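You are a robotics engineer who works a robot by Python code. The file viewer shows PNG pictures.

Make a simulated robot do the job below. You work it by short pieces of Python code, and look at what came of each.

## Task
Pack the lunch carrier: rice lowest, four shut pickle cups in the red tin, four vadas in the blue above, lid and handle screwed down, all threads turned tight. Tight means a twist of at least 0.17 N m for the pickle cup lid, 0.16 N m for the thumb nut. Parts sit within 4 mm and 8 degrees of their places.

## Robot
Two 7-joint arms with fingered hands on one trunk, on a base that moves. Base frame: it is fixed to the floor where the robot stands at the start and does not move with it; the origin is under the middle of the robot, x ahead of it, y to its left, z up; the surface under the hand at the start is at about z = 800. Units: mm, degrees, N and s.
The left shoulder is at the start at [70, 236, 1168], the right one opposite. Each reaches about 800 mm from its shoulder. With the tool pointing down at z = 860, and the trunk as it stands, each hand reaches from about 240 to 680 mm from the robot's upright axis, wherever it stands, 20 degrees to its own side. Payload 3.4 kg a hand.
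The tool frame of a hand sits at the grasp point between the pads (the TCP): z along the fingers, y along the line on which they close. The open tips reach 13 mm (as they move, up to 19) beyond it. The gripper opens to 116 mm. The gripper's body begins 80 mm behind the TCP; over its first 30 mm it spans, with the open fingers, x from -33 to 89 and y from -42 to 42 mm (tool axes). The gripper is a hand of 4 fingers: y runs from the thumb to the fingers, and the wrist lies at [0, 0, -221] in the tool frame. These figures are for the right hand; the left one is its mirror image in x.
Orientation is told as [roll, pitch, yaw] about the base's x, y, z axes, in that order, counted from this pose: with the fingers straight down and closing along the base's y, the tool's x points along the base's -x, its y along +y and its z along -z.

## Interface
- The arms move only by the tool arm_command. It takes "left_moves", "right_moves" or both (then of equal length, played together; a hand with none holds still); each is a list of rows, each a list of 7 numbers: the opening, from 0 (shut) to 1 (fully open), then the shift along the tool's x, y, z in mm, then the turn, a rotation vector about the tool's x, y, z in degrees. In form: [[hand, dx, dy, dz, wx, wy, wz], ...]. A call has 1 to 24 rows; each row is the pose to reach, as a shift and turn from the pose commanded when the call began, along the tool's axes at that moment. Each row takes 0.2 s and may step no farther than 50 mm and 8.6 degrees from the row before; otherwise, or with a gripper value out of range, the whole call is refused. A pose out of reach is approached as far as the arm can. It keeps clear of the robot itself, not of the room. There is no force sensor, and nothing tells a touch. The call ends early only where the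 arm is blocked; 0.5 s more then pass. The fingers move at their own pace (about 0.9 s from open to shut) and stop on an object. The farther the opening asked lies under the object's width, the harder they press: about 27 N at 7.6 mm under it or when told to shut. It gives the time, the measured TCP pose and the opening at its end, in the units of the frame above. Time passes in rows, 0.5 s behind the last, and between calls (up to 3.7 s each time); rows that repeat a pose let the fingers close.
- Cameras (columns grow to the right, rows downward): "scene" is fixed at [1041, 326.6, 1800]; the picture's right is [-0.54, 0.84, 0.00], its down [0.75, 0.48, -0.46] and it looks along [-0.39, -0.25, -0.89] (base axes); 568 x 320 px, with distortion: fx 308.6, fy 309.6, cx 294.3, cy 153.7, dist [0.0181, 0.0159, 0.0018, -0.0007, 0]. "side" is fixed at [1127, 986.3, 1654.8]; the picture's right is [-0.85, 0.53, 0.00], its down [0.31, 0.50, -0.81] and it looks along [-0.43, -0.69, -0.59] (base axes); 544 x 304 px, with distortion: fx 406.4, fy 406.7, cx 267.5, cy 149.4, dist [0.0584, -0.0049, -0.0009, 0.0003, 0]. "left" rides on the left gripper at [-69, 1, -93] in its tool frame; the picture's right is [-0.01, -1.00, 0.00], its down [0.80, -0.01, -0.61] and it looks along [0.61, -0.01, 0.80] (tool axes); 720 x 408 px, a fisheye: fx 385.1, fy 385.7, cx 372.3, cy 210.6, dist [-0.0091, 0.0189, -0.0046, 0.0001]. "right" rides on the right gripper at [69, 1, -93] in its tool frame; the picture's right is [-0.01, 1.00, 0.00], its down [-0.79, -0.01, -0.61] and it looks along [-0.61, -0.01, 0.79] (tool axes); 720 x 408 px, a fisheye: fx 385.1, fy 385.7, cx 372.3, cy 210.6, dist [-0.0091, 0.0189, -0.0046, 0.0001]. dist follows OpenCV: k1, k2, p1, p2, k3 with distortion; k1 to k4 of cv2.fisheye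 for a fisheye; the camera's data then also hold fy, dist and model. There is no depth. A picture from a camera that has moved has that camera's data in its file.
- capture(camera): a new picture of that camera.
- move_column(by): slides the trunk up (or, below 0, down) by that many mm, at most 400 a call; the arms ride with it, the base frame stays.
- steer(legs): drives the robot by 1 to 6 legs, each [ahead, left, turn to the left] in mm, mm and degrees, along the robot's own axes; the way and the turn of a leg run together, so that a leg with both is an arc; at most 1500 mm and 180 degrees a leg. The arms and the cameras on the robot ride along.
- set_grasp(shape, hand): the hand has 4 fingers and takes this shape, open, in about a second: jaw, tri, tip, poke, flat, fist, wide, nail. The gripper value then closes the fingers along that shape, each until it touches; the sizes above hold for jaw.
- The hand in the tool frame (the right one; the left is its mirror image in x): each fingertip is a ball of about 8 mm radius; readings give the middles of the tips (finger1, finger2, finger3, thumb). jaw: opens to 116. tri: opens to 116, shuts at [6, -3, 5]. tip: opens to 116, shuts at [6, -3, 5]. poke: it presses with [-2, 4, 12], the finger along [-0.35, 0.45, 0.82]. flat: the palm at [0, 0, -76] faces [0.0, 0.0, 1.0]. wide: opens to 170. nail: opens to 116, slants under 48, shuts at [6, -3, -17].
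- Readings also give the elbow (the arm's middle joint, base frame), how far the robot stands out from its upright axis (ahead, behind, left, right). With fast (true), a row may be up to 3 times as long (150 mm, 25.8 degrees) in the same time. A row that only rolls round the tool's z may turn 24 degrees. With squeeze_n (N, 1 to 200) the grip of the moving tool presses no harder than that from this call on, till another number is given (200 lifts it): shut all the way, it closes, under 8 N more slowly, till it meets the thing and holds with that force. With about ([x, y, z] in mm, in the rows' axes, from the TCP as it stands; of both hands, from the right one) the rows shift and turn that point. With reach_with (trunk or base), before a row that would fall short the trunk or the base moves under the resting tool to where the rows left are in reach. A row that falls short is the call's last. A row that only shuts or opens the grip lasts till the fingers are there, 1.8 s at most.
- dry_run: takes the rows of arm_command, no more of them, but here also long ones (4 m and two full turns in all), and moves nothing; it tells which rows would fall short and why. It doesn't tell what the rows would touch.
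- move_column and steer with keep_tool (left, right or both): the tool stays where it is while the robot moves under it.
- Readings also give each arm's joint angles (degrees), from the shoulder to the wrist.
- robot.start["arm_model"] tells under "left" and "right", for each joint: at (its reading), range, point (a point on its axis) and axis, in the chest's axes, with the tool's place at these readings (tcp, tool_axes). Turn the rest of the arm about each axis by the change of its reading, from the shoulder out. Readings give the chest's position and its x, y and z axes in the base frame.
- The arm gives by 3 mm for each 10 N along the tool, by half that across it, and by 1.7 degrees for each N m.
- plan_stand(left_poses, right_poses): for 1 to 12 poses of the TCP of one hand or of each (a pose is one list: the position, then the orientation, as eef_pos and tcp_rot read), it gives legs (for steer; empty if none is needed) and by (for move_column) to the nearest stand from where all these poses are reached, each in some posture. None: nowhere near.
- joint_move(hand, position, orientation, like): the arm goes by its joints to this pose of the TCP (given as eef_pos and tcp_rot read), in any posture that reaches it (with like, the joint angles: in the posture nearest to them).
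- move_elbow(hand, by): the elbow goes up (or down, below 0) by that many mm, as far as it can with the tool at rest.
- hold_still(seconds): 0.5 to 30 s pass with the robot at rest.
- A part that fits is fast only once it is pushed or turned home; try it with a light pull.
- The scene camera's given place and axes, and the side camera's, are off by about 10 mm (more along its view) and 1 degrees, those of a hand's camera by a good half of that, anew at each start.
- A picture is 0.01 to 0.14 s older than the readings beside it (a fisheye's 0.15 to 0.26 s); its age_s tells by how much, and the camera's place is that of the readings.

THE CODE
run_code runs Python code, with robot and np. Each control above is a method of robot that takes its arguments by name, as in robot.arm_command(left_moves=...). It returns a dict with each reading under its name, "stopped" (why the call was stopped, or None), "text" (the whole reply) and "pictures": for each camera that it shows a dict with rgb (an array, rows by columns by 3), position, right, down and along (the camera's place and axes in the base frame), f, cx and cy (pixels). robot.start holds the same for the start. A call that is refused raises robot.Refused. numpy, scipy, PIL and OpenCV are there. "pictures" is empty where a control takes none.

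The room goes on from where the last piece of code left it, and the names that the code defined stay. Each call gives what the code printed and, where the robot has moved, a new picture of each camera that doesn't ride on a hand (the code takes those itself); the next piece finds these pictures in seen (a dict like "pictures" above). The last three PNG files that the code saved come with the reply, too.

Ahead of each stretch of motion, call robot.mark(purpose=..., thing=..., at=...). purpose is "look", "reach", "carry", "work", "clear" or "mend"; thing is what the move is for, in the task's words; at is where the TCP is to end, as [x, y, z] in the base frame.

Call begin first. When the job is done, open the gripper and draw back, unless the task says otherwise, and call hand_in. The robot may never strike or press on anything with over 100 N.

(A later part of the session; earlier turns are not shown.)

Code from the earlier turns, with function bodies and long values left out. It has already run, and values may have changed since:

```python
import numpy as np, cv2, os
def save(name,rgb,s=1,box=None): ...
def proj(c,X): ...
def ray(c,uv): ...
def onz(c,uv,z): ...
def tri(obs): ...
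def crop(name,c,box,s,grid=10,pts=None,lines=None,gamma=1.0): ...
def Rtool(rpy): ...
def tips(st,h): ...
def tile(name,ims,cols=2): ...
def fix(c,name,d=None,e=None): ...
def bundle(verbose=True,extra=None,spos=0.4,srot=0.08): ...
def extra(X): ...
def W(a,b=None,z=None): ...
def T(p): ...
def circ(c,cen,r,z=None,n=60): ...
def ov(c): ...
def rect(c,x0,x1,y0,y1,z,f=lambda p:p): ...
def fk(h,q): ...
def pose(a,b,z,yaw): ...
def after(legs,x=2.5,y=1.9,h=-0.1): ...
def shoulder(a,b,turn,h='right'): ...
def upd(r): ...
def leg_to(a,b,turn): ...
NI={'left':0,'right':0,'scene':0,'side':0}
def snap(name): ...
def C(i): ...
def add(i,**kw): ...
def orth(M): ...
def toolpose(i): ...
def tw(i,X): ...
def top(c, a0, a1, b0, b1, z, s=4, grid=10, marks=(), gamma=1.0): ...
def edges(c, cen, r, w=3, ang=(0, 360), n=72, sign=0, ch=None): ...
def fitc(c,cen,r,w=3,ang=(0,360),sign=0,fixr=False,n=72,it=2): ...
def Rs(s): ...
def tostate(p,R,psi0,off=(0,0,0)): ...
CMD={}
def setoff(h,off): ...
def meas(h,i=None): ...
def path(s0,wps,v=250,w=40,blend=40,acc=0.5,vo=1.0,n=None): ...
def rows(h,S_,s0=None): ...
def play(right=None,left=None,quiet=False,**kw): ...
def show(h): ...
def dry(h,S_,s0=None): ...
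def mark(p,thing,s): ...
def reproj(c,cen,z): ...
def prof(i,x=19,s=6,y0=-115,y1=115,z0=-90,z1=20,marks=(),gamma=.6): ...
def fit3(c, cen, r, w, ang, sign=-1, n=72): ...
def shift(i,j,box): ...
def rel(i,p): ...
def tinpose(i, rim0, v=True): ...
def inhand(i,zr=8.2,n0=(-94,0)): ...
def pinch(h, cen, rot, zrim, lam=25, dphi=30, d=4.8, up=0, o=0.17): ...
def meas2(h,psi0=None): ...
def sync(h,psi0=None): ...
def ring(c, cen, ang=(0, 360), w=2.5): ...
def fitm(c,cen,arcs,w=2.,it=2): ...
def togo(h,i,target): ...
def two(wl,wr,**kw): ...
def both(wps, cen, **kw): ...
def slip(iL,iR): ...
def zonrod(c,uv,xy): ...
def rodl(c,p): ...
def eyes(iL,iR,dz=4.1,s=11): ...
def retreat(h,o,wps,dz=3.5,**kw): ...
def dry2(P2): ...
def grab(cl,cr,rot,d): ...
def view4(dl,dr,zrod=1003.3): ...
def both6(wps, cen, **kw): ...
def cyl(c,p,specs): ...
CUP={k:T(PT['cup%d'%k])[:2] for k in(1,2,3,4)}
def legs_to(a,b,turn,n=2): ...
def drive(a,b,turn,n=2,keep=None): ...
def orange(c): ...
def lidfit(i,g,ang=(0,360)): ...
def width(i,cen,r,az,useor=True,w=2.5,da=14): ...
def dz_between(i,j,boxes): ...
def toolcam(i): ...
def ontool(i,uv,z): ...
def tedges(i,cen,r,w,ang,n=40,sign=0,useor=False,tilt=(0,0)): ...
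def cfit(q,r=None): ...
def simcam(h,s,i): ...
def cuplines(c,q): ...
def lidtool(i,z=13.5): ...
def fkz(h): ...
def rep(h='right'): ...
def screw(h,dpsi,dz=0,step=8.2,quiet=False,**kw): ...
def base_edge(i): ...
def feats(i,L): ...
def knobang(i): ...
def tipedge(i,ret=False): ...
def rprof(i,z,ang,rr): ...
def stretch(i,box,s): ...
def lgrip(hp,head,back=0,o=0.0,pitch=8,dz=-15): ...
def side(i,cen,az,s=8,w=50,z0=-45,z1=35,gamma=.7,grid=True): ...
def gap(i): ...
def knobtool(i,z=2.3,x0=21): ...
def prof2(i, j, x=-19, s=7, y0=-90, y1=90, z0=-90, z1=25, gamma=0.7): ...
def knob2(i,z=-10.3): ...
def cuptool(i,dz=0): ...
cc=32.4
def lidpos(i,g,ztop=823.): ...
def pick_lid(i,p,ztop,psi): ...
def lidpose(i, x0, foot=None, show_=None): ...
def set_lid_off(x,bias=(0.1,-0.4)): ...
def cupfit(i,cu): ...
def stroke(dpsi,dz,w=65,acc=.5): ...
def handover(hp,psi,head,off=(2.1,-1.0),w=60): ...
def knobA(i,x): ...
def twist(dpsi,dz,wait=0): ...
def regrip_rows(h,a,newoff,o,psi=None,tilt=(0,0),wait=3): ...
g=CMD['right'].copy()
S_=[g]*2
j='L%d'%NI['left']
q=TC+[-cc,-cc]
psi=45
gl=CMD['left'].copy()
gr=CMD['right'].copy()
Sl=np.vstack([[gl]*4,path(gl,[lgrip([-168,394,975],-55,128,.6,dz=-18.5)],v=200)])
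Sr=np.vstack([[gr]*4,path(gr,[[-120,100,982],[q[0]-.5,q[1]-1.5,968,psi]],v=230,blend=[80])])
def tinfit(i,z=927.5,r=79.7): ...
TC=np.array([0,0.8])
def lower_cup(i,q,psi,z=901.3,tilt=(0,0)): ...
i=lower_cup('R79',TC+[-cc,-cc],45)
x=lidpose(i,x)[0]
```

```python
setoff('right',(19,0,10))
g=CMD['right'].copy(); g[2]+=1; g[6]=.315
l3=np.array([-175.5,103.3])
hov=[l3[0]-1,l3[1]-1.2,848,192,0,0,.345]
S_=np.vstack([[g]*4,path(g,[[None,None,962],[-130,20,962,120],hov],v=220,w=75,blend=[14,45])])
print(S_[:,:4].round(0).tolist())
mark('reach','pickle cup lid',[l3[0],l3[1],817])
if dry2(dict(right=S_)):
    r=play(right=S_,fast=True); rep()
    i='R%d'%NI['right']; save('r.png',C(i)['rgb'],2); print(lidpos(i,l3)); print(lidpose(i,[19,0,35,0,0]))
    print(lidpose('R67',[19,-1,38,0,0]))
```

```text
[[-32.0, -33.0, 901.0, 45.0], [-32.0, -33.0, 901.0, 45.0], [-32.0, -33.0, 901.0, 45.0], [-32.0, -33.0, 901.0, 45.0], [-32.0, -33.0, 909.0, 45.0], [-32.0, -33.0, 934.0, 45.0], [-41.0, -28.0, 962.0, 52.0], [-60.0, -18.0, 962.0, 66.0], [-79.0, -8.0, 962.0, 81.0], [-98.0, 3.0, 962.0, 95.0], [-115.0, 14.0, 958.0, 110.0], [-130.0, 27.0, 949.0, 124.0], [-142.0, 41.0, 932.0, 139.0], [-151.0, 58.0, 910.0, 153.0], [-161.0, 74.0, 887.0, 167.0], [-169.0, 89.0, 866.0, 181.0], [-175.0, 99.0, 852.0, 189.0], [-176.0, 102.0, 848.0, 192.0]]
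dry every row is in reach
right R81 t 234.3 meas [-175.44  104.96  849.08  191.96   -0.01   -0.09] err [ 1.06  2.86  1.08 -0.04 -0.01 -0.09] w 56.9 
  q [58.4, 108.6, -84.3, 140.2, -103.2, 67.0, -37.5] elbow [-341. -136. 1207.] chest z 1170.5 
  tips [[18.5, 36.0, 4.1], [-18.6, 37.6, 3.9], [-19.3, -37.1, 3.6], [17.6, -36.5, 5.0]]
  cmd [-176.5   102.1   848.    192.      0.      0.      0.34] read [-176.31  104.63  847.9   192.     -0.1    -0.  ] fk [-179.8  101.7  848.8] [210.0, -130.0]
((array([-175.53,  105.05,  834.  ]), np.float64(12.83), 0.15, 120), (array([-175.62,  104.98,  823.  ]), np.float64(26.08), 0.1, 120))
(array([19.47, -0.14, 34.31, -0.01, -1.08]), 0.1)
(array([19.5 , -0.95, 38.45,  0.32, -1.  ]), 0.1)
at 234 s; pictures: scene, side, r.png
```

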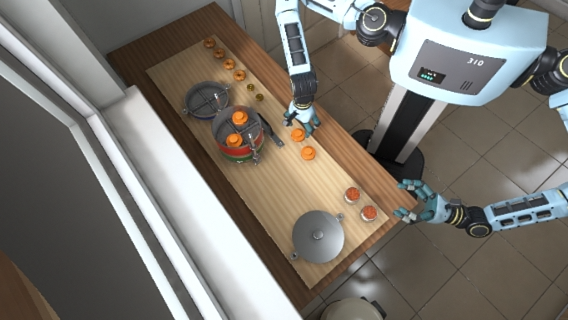

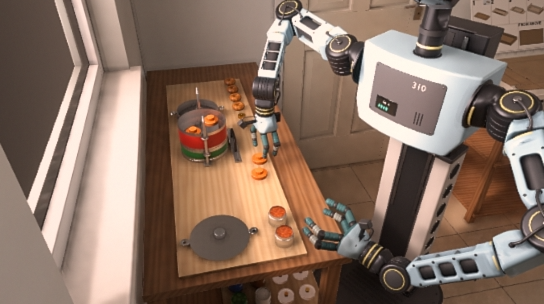

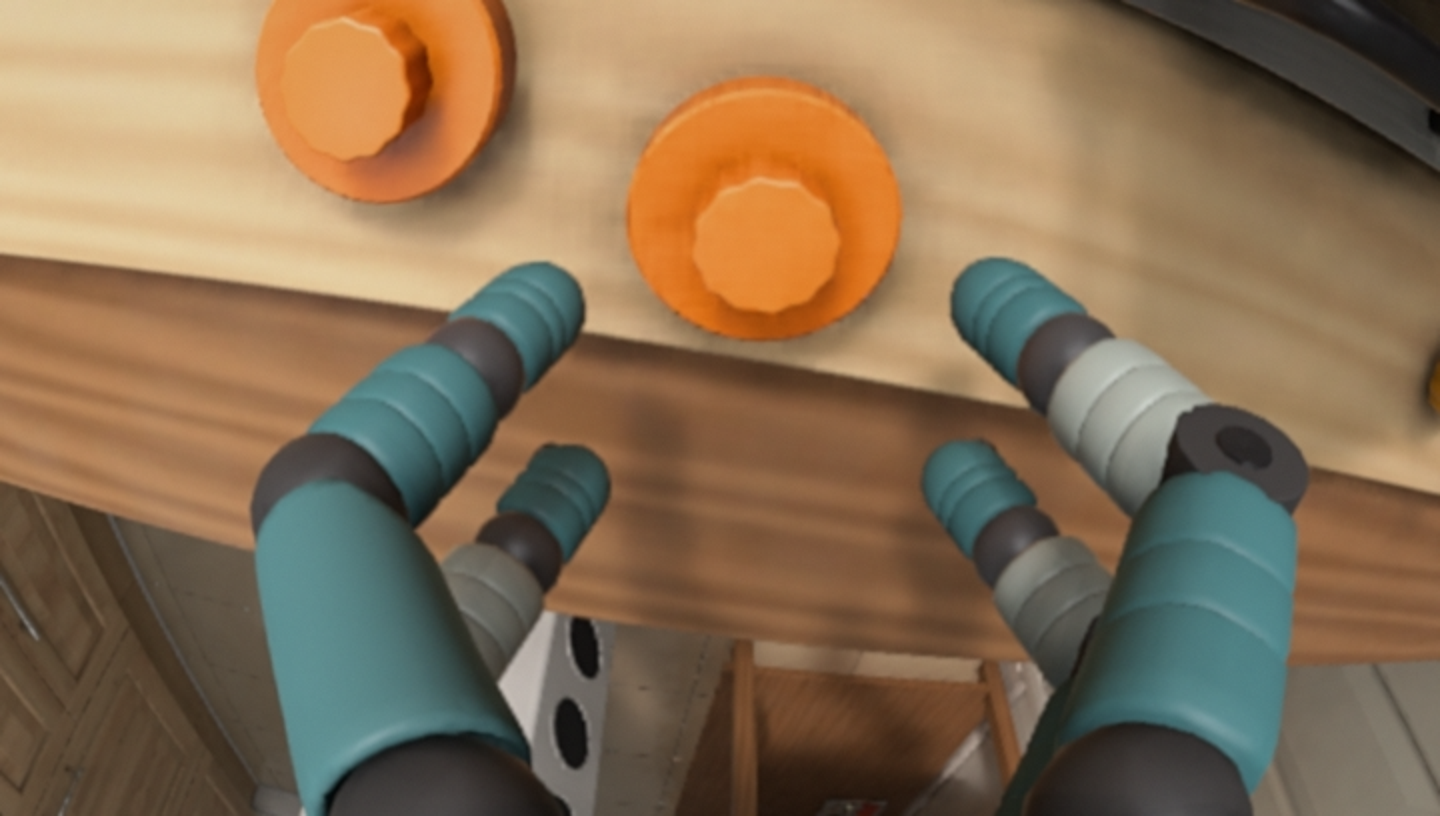

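```python
def pick_lid(xh_,z):
    g=CMD['right'].copy(); tg=g.copy(); tg[:3]=T(W(g[:3])+Rs(g)@[xh_[0]-18.8,xh_[1],0]); tg[2]=z; tg[6]=.345; print(tg)
    S_=path(g,[tg],v=80,acc=.4); e=S_[-1].copy(); e[6]=0
    r=play(right=np.vstack([S_,e,e,e,e,e])); rep(); i='R%d'%NI['right']; x=lidpose(i,[18.8,0,3,0,0],show_='r.png')[0]; print(x); return i,x
i,x=pick_lid([19.2,-.14],817.3)
```

```text
[-176.14  102.32  817.3   192.      0.      0.      0.34]
right R82 t 237.3 meas [-174.91  104.94  817.08  191.96    0.02    0.02] err [ 1.23  2.62 -0.22 -0.04  0.02  0.02] w 37.3 
  q [55.1, 104.9, -87.5, 137.3, -108.6, 62.7, -35.2] elbow [-327. -134. 1197.] chest z 1170.5 
  tips [[19.1, 34.1, 5.3], [-19.5, 13.6, 5.1], [-18.8, -14.3, 3.9], [19.1, -33.0, 5.6]]
  cmd [-176.14  102.32  817.3   192.      0.      0.      0.  ] read [-176.75  103.43  816.5   192.     -0.1    -0.  ] fk [-179.3  102.   817.6] [210.0, -130.0]
[19.62  0.62  3.13 -0.08 -1.22]
at 237 s; pictures: scene, side, r.png
```

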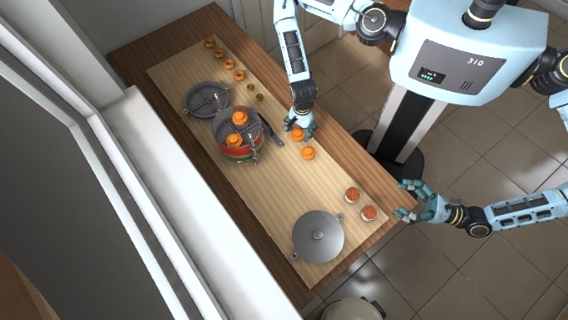

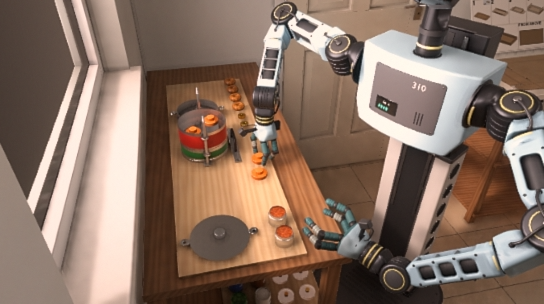

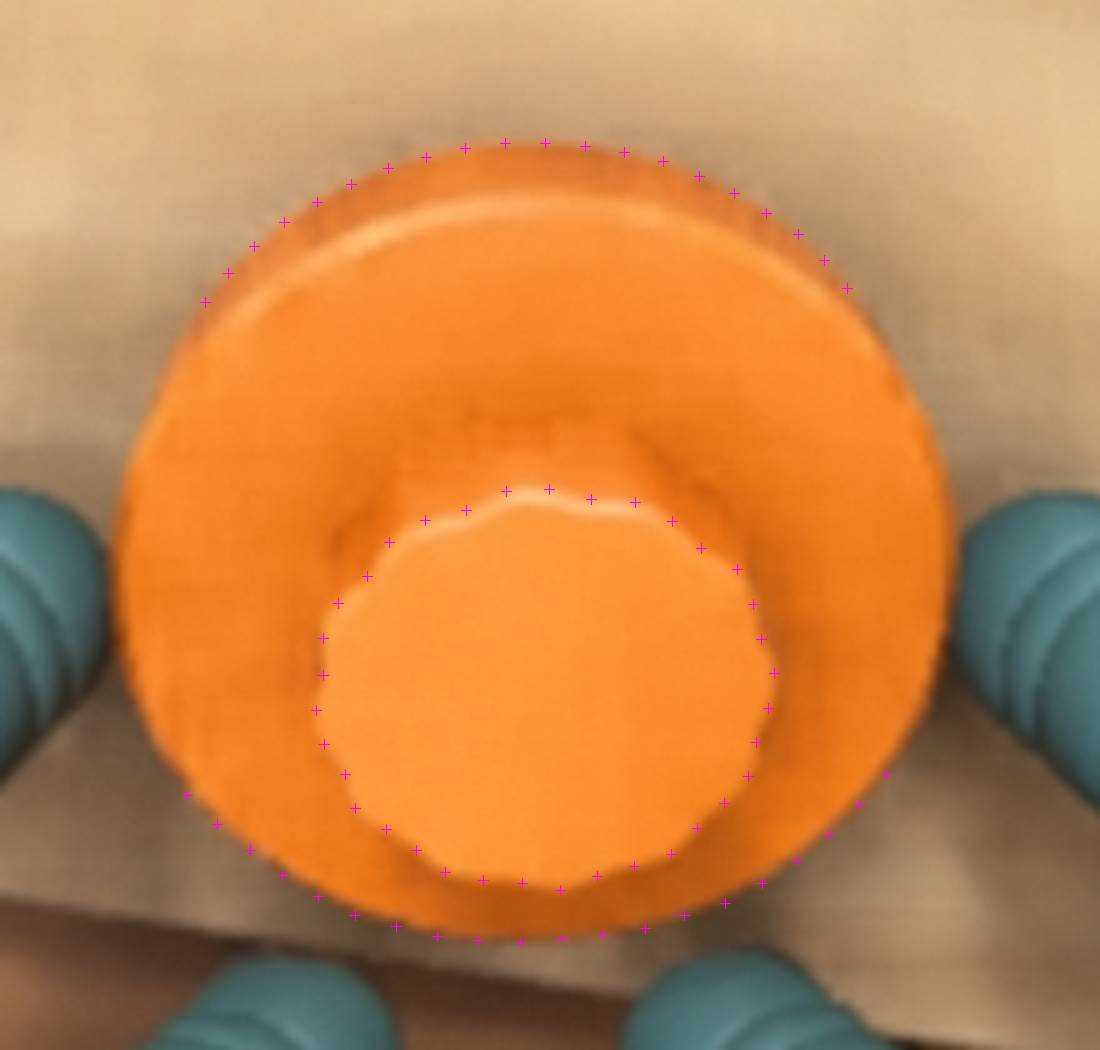

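```python
def carry_lid(k,psi=336,wait=3):
    cu=np.array(CUP[k]); g=CMD['right'].copy(); tg=[cu[0]-10,cu[1]-52,876,psi,0,0,0]
    S_=np.vstack([[g]*wait,path(g,[[None,None,855,g[3]+8],[-172,g[1]+.35*(tg[1]-g[1]),882,g[3]+.4*(psi-g[3])],tg],v=200,w=68,blend=22)])
    mark('carry','pickle cup lid',[cu[0],cu[1],846])
    if dry2(dict(right=S_)):
        r=play(right=S_,fast=True); rep(); i='R%d'%NI['right']; x=lidpose(i,[19.3,.5,2.5,0,0],show_='r.png')[0]; print(x); q=cupfit(i,cu)
        crop('t.png',C(i),(240,0,620,260),3,lines=[circ(C(i),W(q),21.78)],grid=0); return i,x,q
i,x,q=carry_lid(3)
```

```text
dry every row is in reach
right R83 t 241.5 meas [-172.98  343.77  875.09  336.09    0.05   -0.1 ] err [ 0.56  1.61 -0.91  0.09  0.05 -0.1 ] w 28.4 
  q [70.1, 53.4, -79.4, 116.7, -103.2, 90.2, -154.2] elbow [-179.   35. 1112.] chest z 1170.5 
  tips [[18.5, 32.3, 5.2], [-19.2, 4.4, 3.5], [-18.3, -4.7, 3.9], [18.2, -29.2, 4.3]]
  cmd [-173.54  342.16  876.    336.      0.      0.      0.  ] read [-173.97  343.9   873.97  336.1     0.     -0.1 ] fk [-175.9  343.4  876.3] [330.0, -10.0]
[18.76  1.64  3.71  1.21 -0.74]
cup (array([-163.55,  393.76,  851.  ]), np.float64(22.04), 0.09, 109) (array([-164.07,  393.5 ,  852.09]), np.float64(21.86), 0.09, 107)
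at 241 s; pictures: scene, side, r.png, t.png
```

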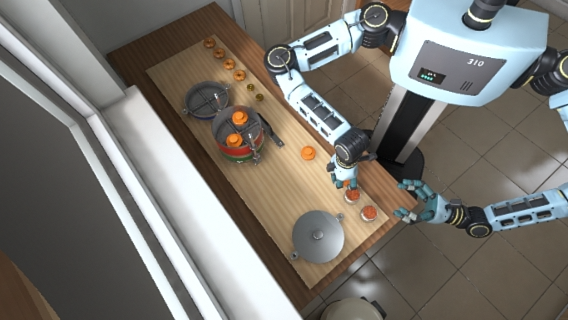

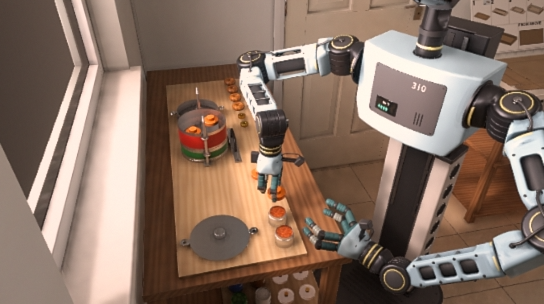

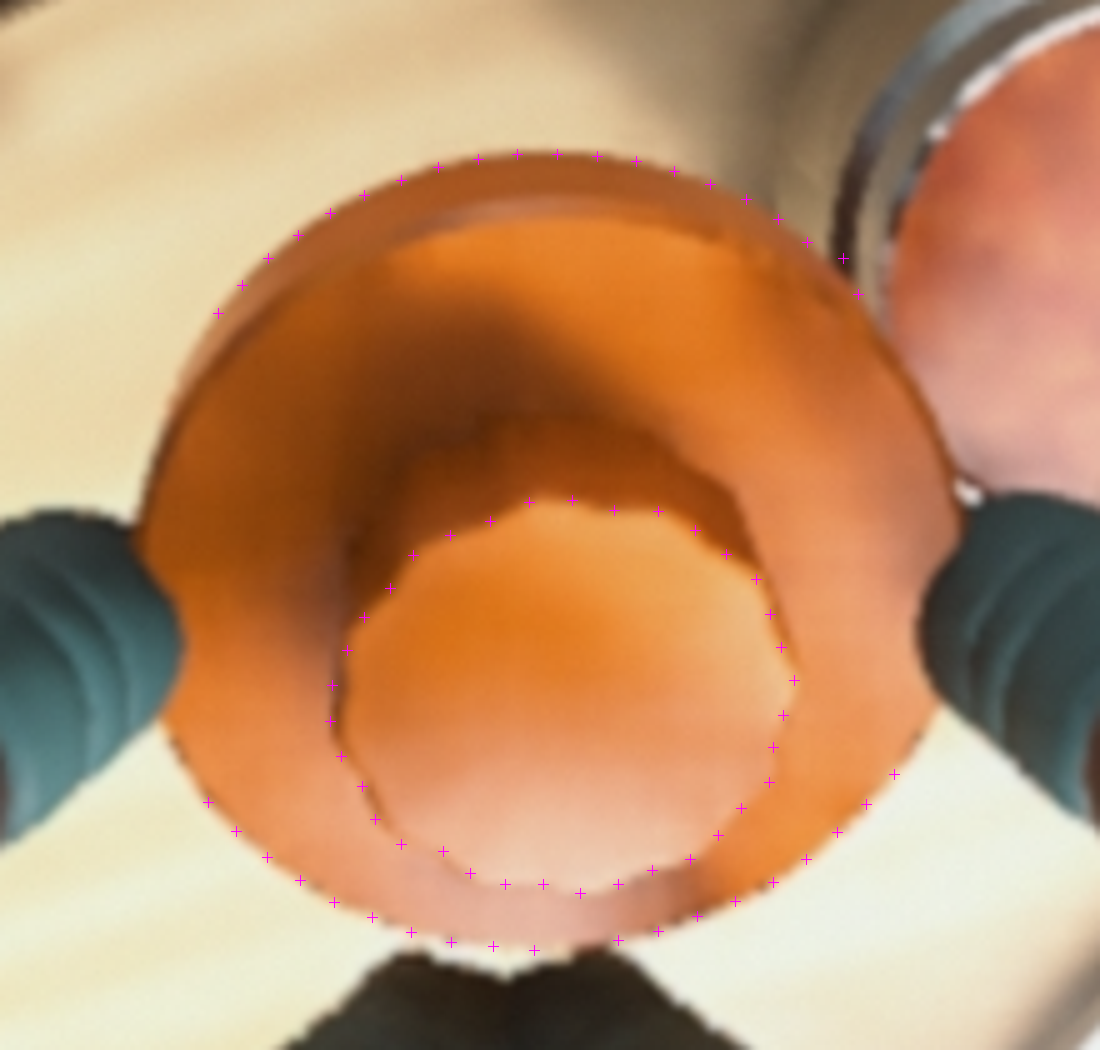

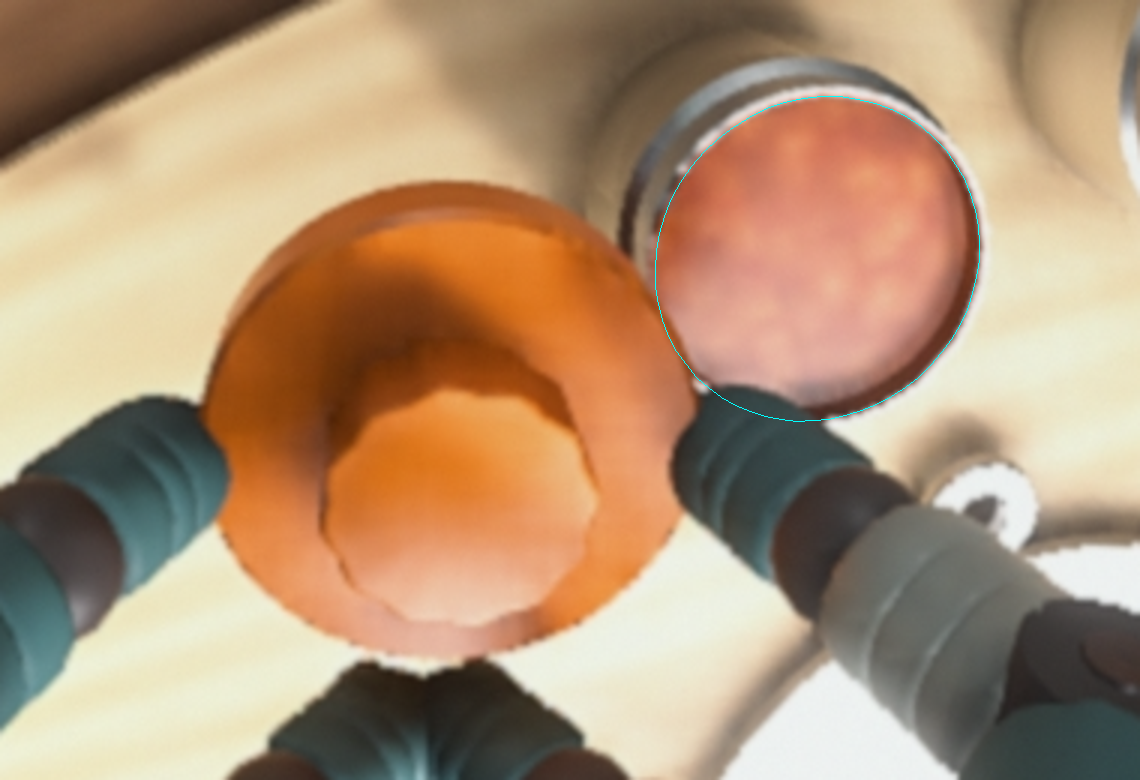

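```python
def set_on(i,x,q,press=7,psi=336):
    setoff('right',(x[0]+.2,x[1],x[2]+9.5))
    tg=togo('right',i,[q[0],q[1],q[2]-2.6-press,psi,0,0,0]); tg[3:6]=[psi,0,0]; print(tg)
    r=play(right=path(CMD['right'],[[tg[0],tg[1],tg[2]+press+17,psi,0,0],tg],v=85,blend=7,acc=.45)); rep()
    i='R%d'%NI['right']; x=lidpose(i,x-[0,0,2,0,0],show_='r.png')[0]; print(x)
    j=snap('left'); save('l.png',C(j)['rgb'],5,(250,100,500,300)); return i,x
i,x=set_on(i,x,q)
```

```text
[-164.63  391.89  843.4   336.      0.      0.      0.  ]
right R84 t 243.5 meas [-165.03  394.18  848.07  335.96   -0.38    0.03] err [-0.4   2.29  4.67 -0.04 -0.38  0.03] w 29.0 
  q [69.3, 42.8, -81.2, 105.6, -106.0, 88.3, -154.5] elbow [-170.   78. 1097.] chest z 1169.8 
  tips [[19.5, 31.5, 3.6], [-19.2, 4.4, 3.5], [-18.3, -4.7, 3.9], [18.2, -29.2, 4.3]]
  cmd [-164.63  391.89  843.4   336.      0.      0.      0.  ] read [-165.97  394.11  847.97  335.9    -0.4     0.2 ] fk [-167.6  393.8  848.2] [340.0, -20.0]
[19.37  0.93  2.44  0.65  0.16]
at 244 s; pictures: scene, side, r.png, l.png
```

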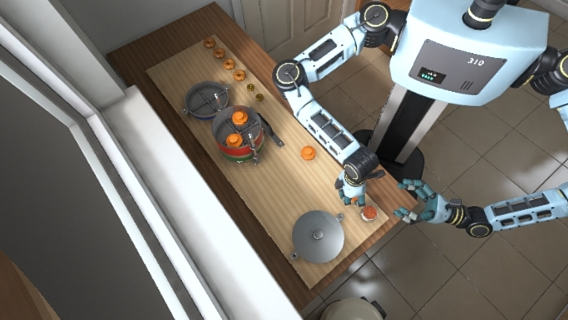

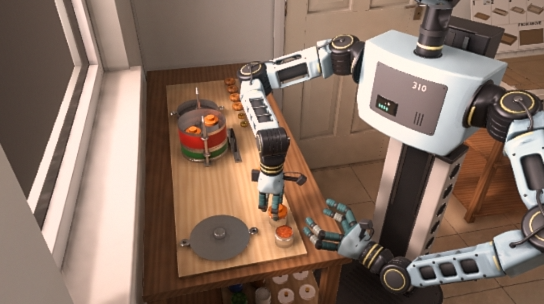

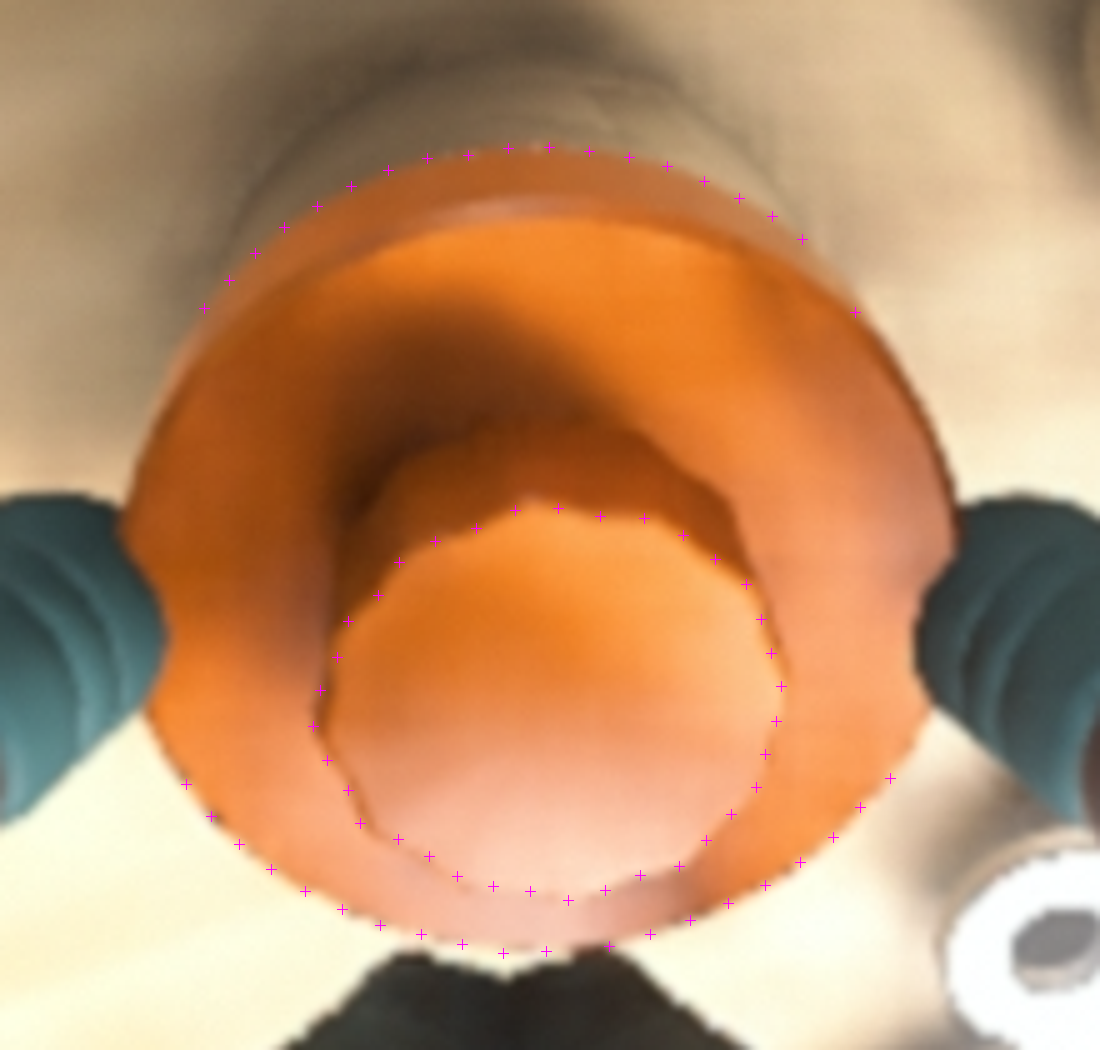

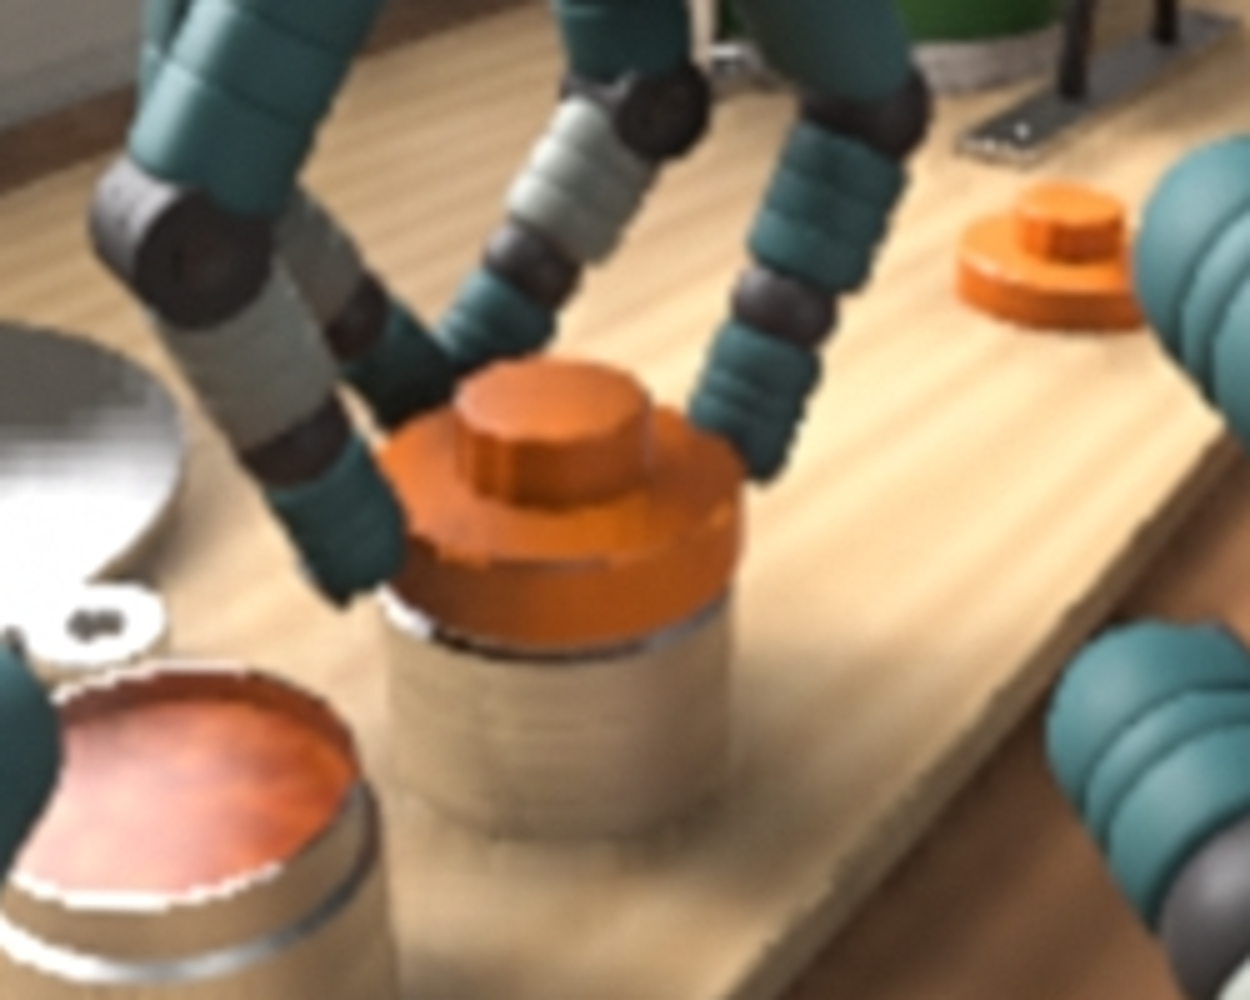

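```python
mark('work','pickle cup lid',CMD['right'])
i=stroke(312,-6.0,w=68)
x=lidpose(i,x-[0,0,1,0,0],foot=42.5,show_='r.png')[0]; print(x,knobA(i,x))
j=snap('left'); save('l.png',C(j)['rgb'],5,(250,100,500,300))
```

```text
dry every row is in reach
right R85 t 250.0 meas [-164.72  393.49  843.66   24.32    0.15    0.15] err [-0.09  1.6   6.26  0.32  0.15  0.15] w 29.1 
  q [45.0, 30.1, -51.6, 101.6, -126.1, 106.3, 148.1] elbow [-209.  111. 1007.] chest z 1170.6 
  tips [[18.9, 31.9, 4.1], [-19.2, 4.4, 3.5], [-18.3, -4.7, 3.9], [18.2, -29.2, 4.3]]
  cmd [-164.63  391.89  837.4    24.      0.      0.      0.  ] read [-165.75  396.04  842.75   24.3     0.1     0.2 ] fk [-168.4  394.5  843.3] [30.0, -330.0]
[19.24  1.06  0.03  0.33  0.45] (np.float64(-8.8), np.float64(0.139))
at 250 s; pictures: scene, side, r.png, l.png
```

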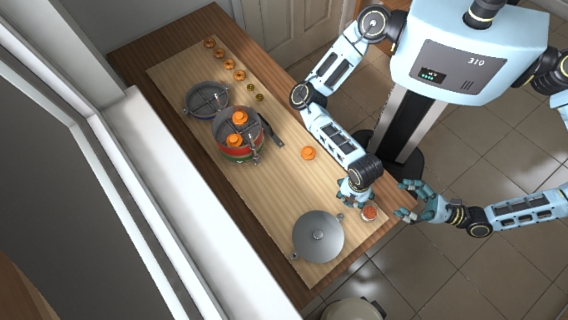

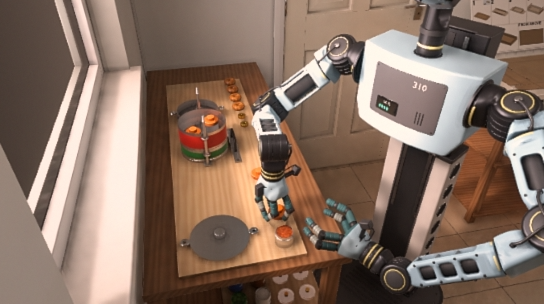

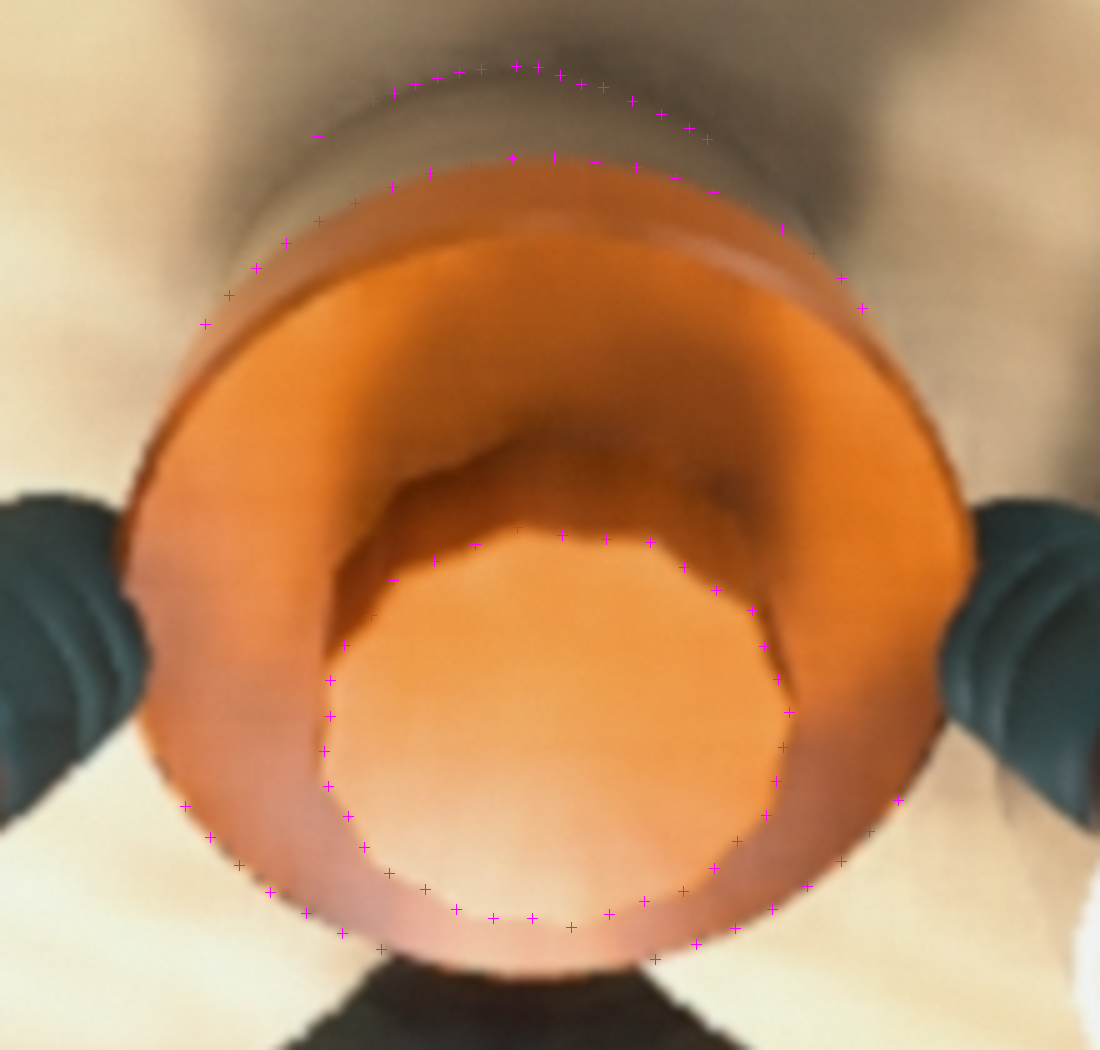

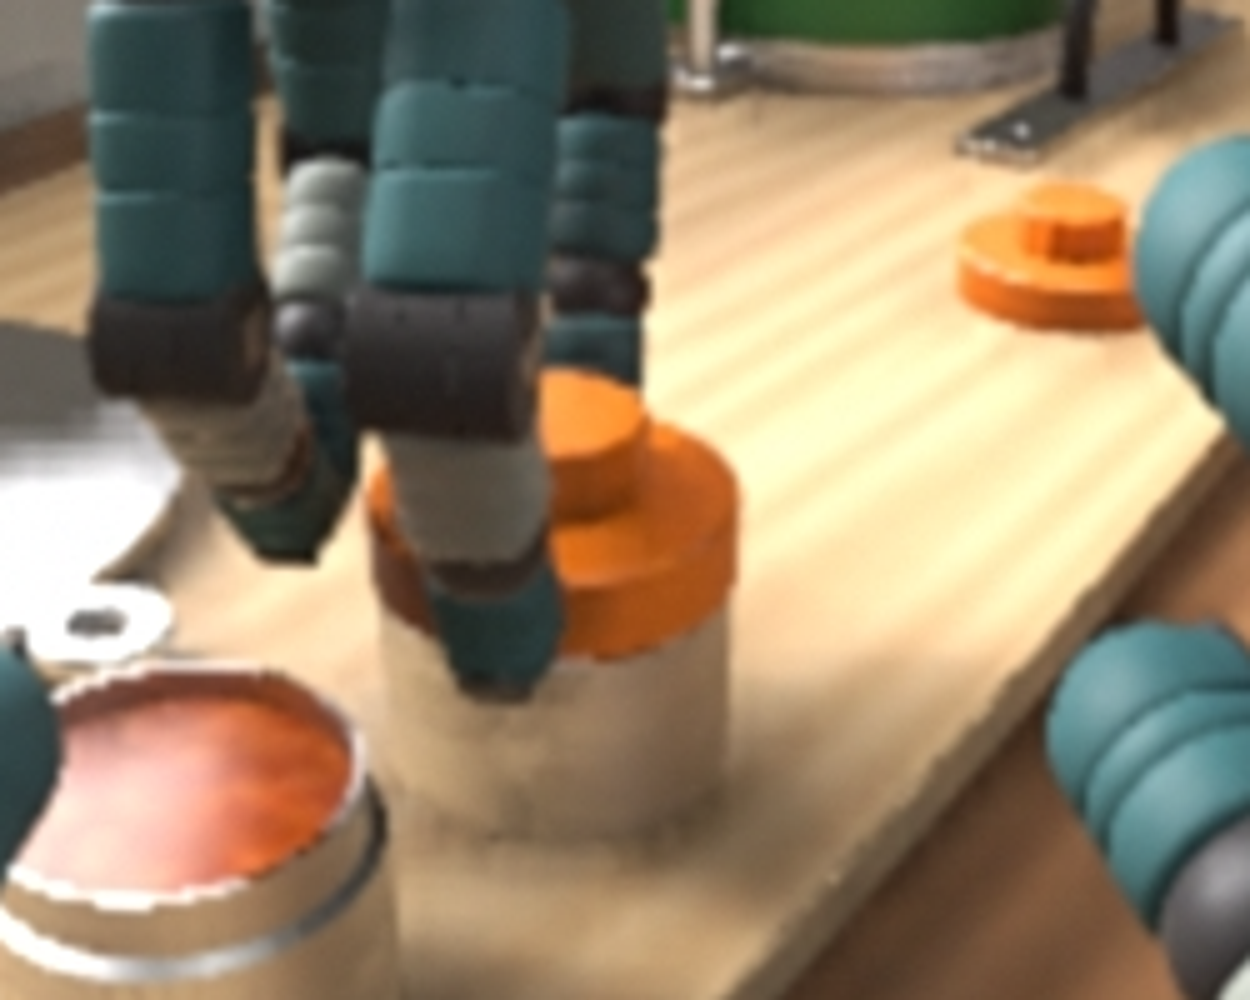

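```python
setoff('right',(19.2,1.0,9.7))
def handover(hp,psi,head,off=(1.2,-1.0),w=68,dz=-19.2):
    Sr=path(CMD['right'],[[None,None,CMD['right'][2]+35,CMD['right'][3]+.15*(psi-CMD['right'][3])],[*hp,psi]],v=130,w=w,blend=12)
    tl=lgrip(np.array(hp)+[off[0],off[1],0],head,0,.55,dz=dz); Sl=path(CMD['left'],[tl],v=130,acc=.5)
    k=max(0,int(np.argmax(Sr[:,2]>hp[2]-30))-1); e=tl.copy(); e[6]=0
    Sl=np.vstack([[CMD['left']]*k,Sl,e,e,e,e]); print(len(Sr),k,len(Sl))
    mark('carry','pickle cup, to the left hand to tighten its lid',hp)
    if dry2(dict(left=Sl,right=Sr)):
        r=play(left=Sl,right=Sr,fast=w>41); rep(); return 'R%d'%NI['right'],'L%d'%NI['left']
i,j=handover([-168,394,975],205,-55)
x=lidpose(i,x,foot=42.5)[0]; print(x,knobA(i,x),gap(j)); save('l.png',C(j)['rgb'],2); save('r.png',C(i)['rgb'],2)
```

```text
16 10 22
dry every row is in reach
right R86 t 255.7 meas [-166.51  396.69  974.41  204.76    0.17   -0.13] err [ 1.49  2.69 -0.59 -0.24  0.17 -0.13] w 28.5 
  q [81.7, 41.6, -74.7, 114.2, -91.8, 101.3, -13.5] elbow [-160.   91. 1148.] chest z 1170.9 
  tips [[19.1, 30.7, 3.9], [-19.2, 4.4, 3.5], [-18.3, -4.7, 3.9], [18.2, -29.2, 4.3]]
left L43 t 255.7 meas [-167.89  394.95  954.24  -54.95    0.17  -97.78] err [-1.09  1.95 -1.56  0.05  0.17  0.22] w 34.3 
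  q [63.0, 27.2, -104.2, 87.9, -140.8, -36.5, -67.1] elbow [-518.  729. 1047.] chest z 1170.9 
  tips [[-19.3, 32.6, 4.7], [19.3, 13.5, 5.1], [19.0, -10.6, 5.4], [-19.3, -32.1, 4.6]]
  cmd [-168.  394.  975.  205.    0.    0.    0.] read [-167.36  396.7   975.03  204.7     0.1     0.1 ] fk [-171.   394.7  974.4] [180.0, -150.0]
[20.06  1.07  2.   -0.09 -0.24] (np.float64(-7.6), np.float64(0.146)) (np.float64(133.08), np.float64(129.41), np.float64(133.74), np.float64(248.58))
at 256 s; pictures: scene, side, l.png, r.png
```

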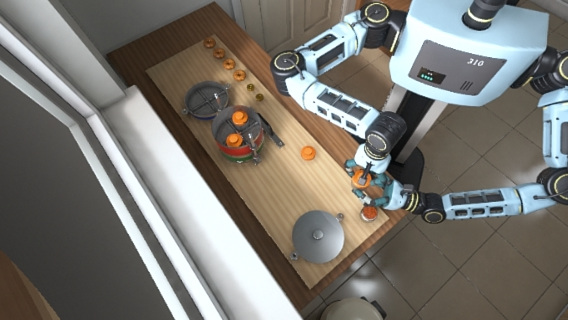

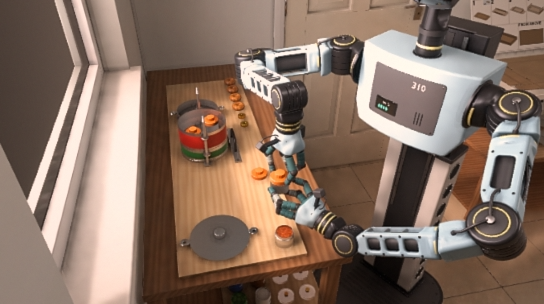

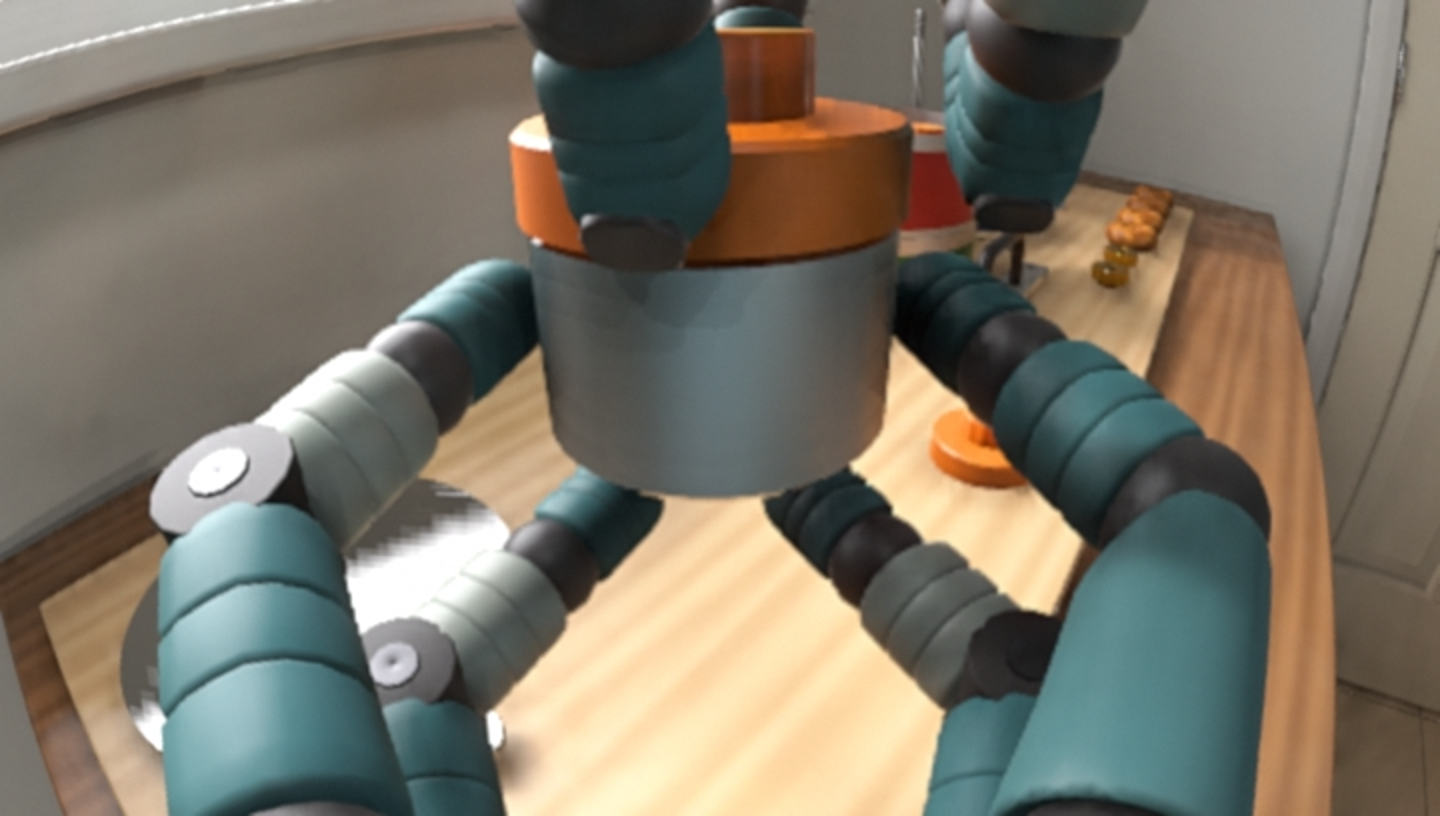

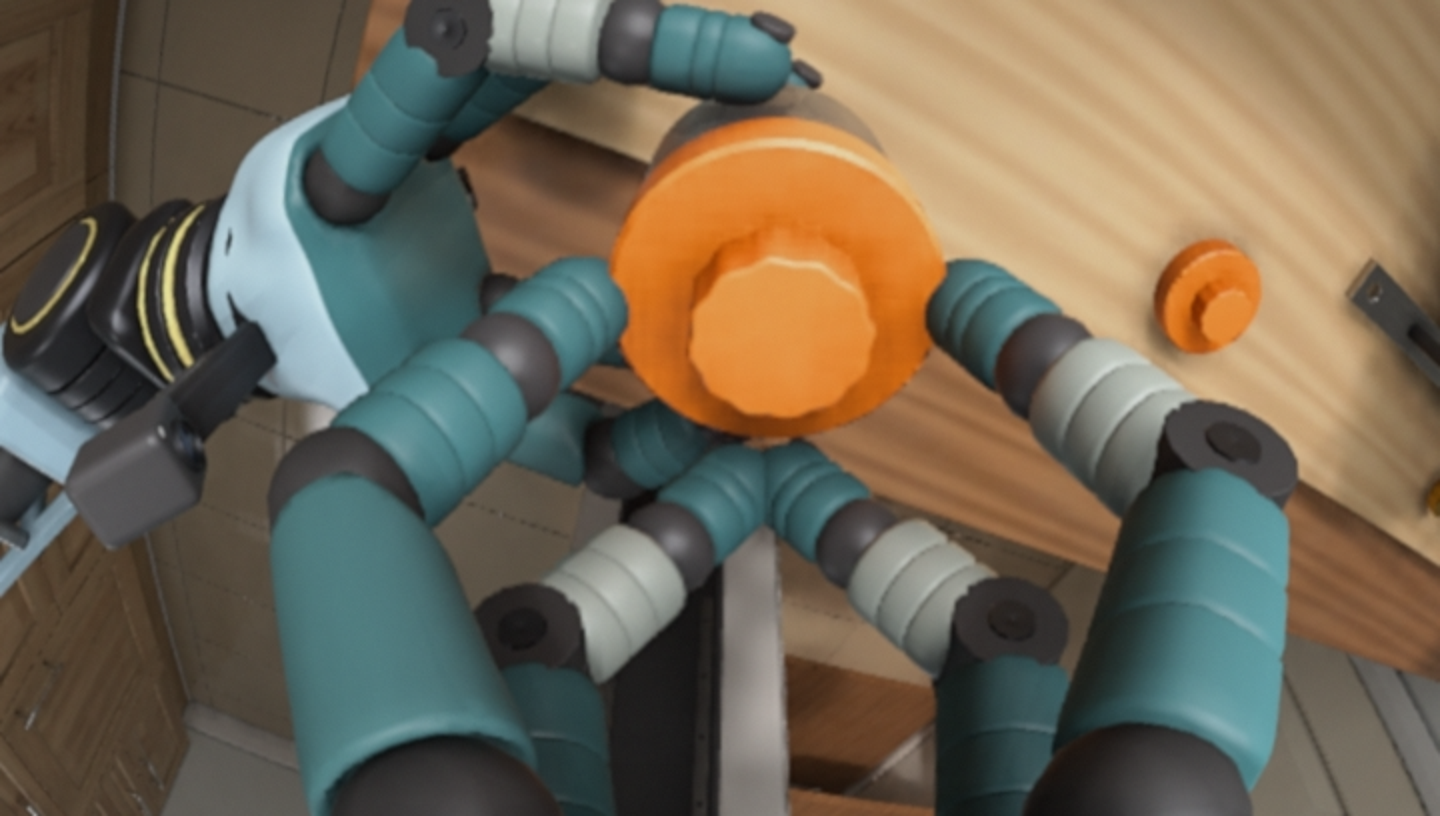

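```python
setoff('right',(19.8,1.0,11.4))
a0=knobA(i,x)[0]
i,j=twist(78,-2.5,3); x=lidpose(i,x,foot=42.5,show_='t.png')[0]; print(x,a0,knobA(i,x),gap(j)); save('l.png',C(j)['rgb'],2)
```

```text
right R87 t 259.3 meas [-164.63  397.19  971.26  128.11    0.17   -0.07] err [ 2.83  2.93  0.46  1.11  0.17 -0.07] w 28.8 
  q [81.1, 36.5, -74.1, 108.4, -93.8, 102.1, 62.0] elbow [-159.  113. 1141.] chest z 1170.9 
  tips [[19.5, 31.1, 2.5], [-19.2, 4.4, 3.5], [-18.3, -4.7, 3.9], [18.7, -28.5, 4.9]]
  cmd [-167.46  394.25  970.8   127.      0.      0.      0.  ] read [-167.99  397.26  970.03  128.1     0.1     0.1 ] fk [-169.8  395.6  971.9] [110.0, -230.0]
left L44 t 259.3 meas [-168.88  393.63  954.44  -55.94    0.24  -97.66] err [-2.08  0.63 -1.36 -0.94  0.24  0.34] w 28.1 
  q [63.8, 26.7, -105.1, 87.2, -141.5, -37.4, -65.9] elbow [-518.  731. 1051.] chest z 1170.9 
  tips [[-19.3, 32.6, 4.7], [18.8, 6.2, 4.8], [18.8, -2.3, 4.2], [-18.9, -25.4, 2.7]]
[21.99  0.17  2.23  0.09 -2.21] -7.6 (np.float64(11.3), np.float64(0.141)) (np.float64(109.0), np.float64(134.0), np.float64(110.5), np.float64(247.59))
at 259 s; pictures: scene, side, t.png, l.png
```

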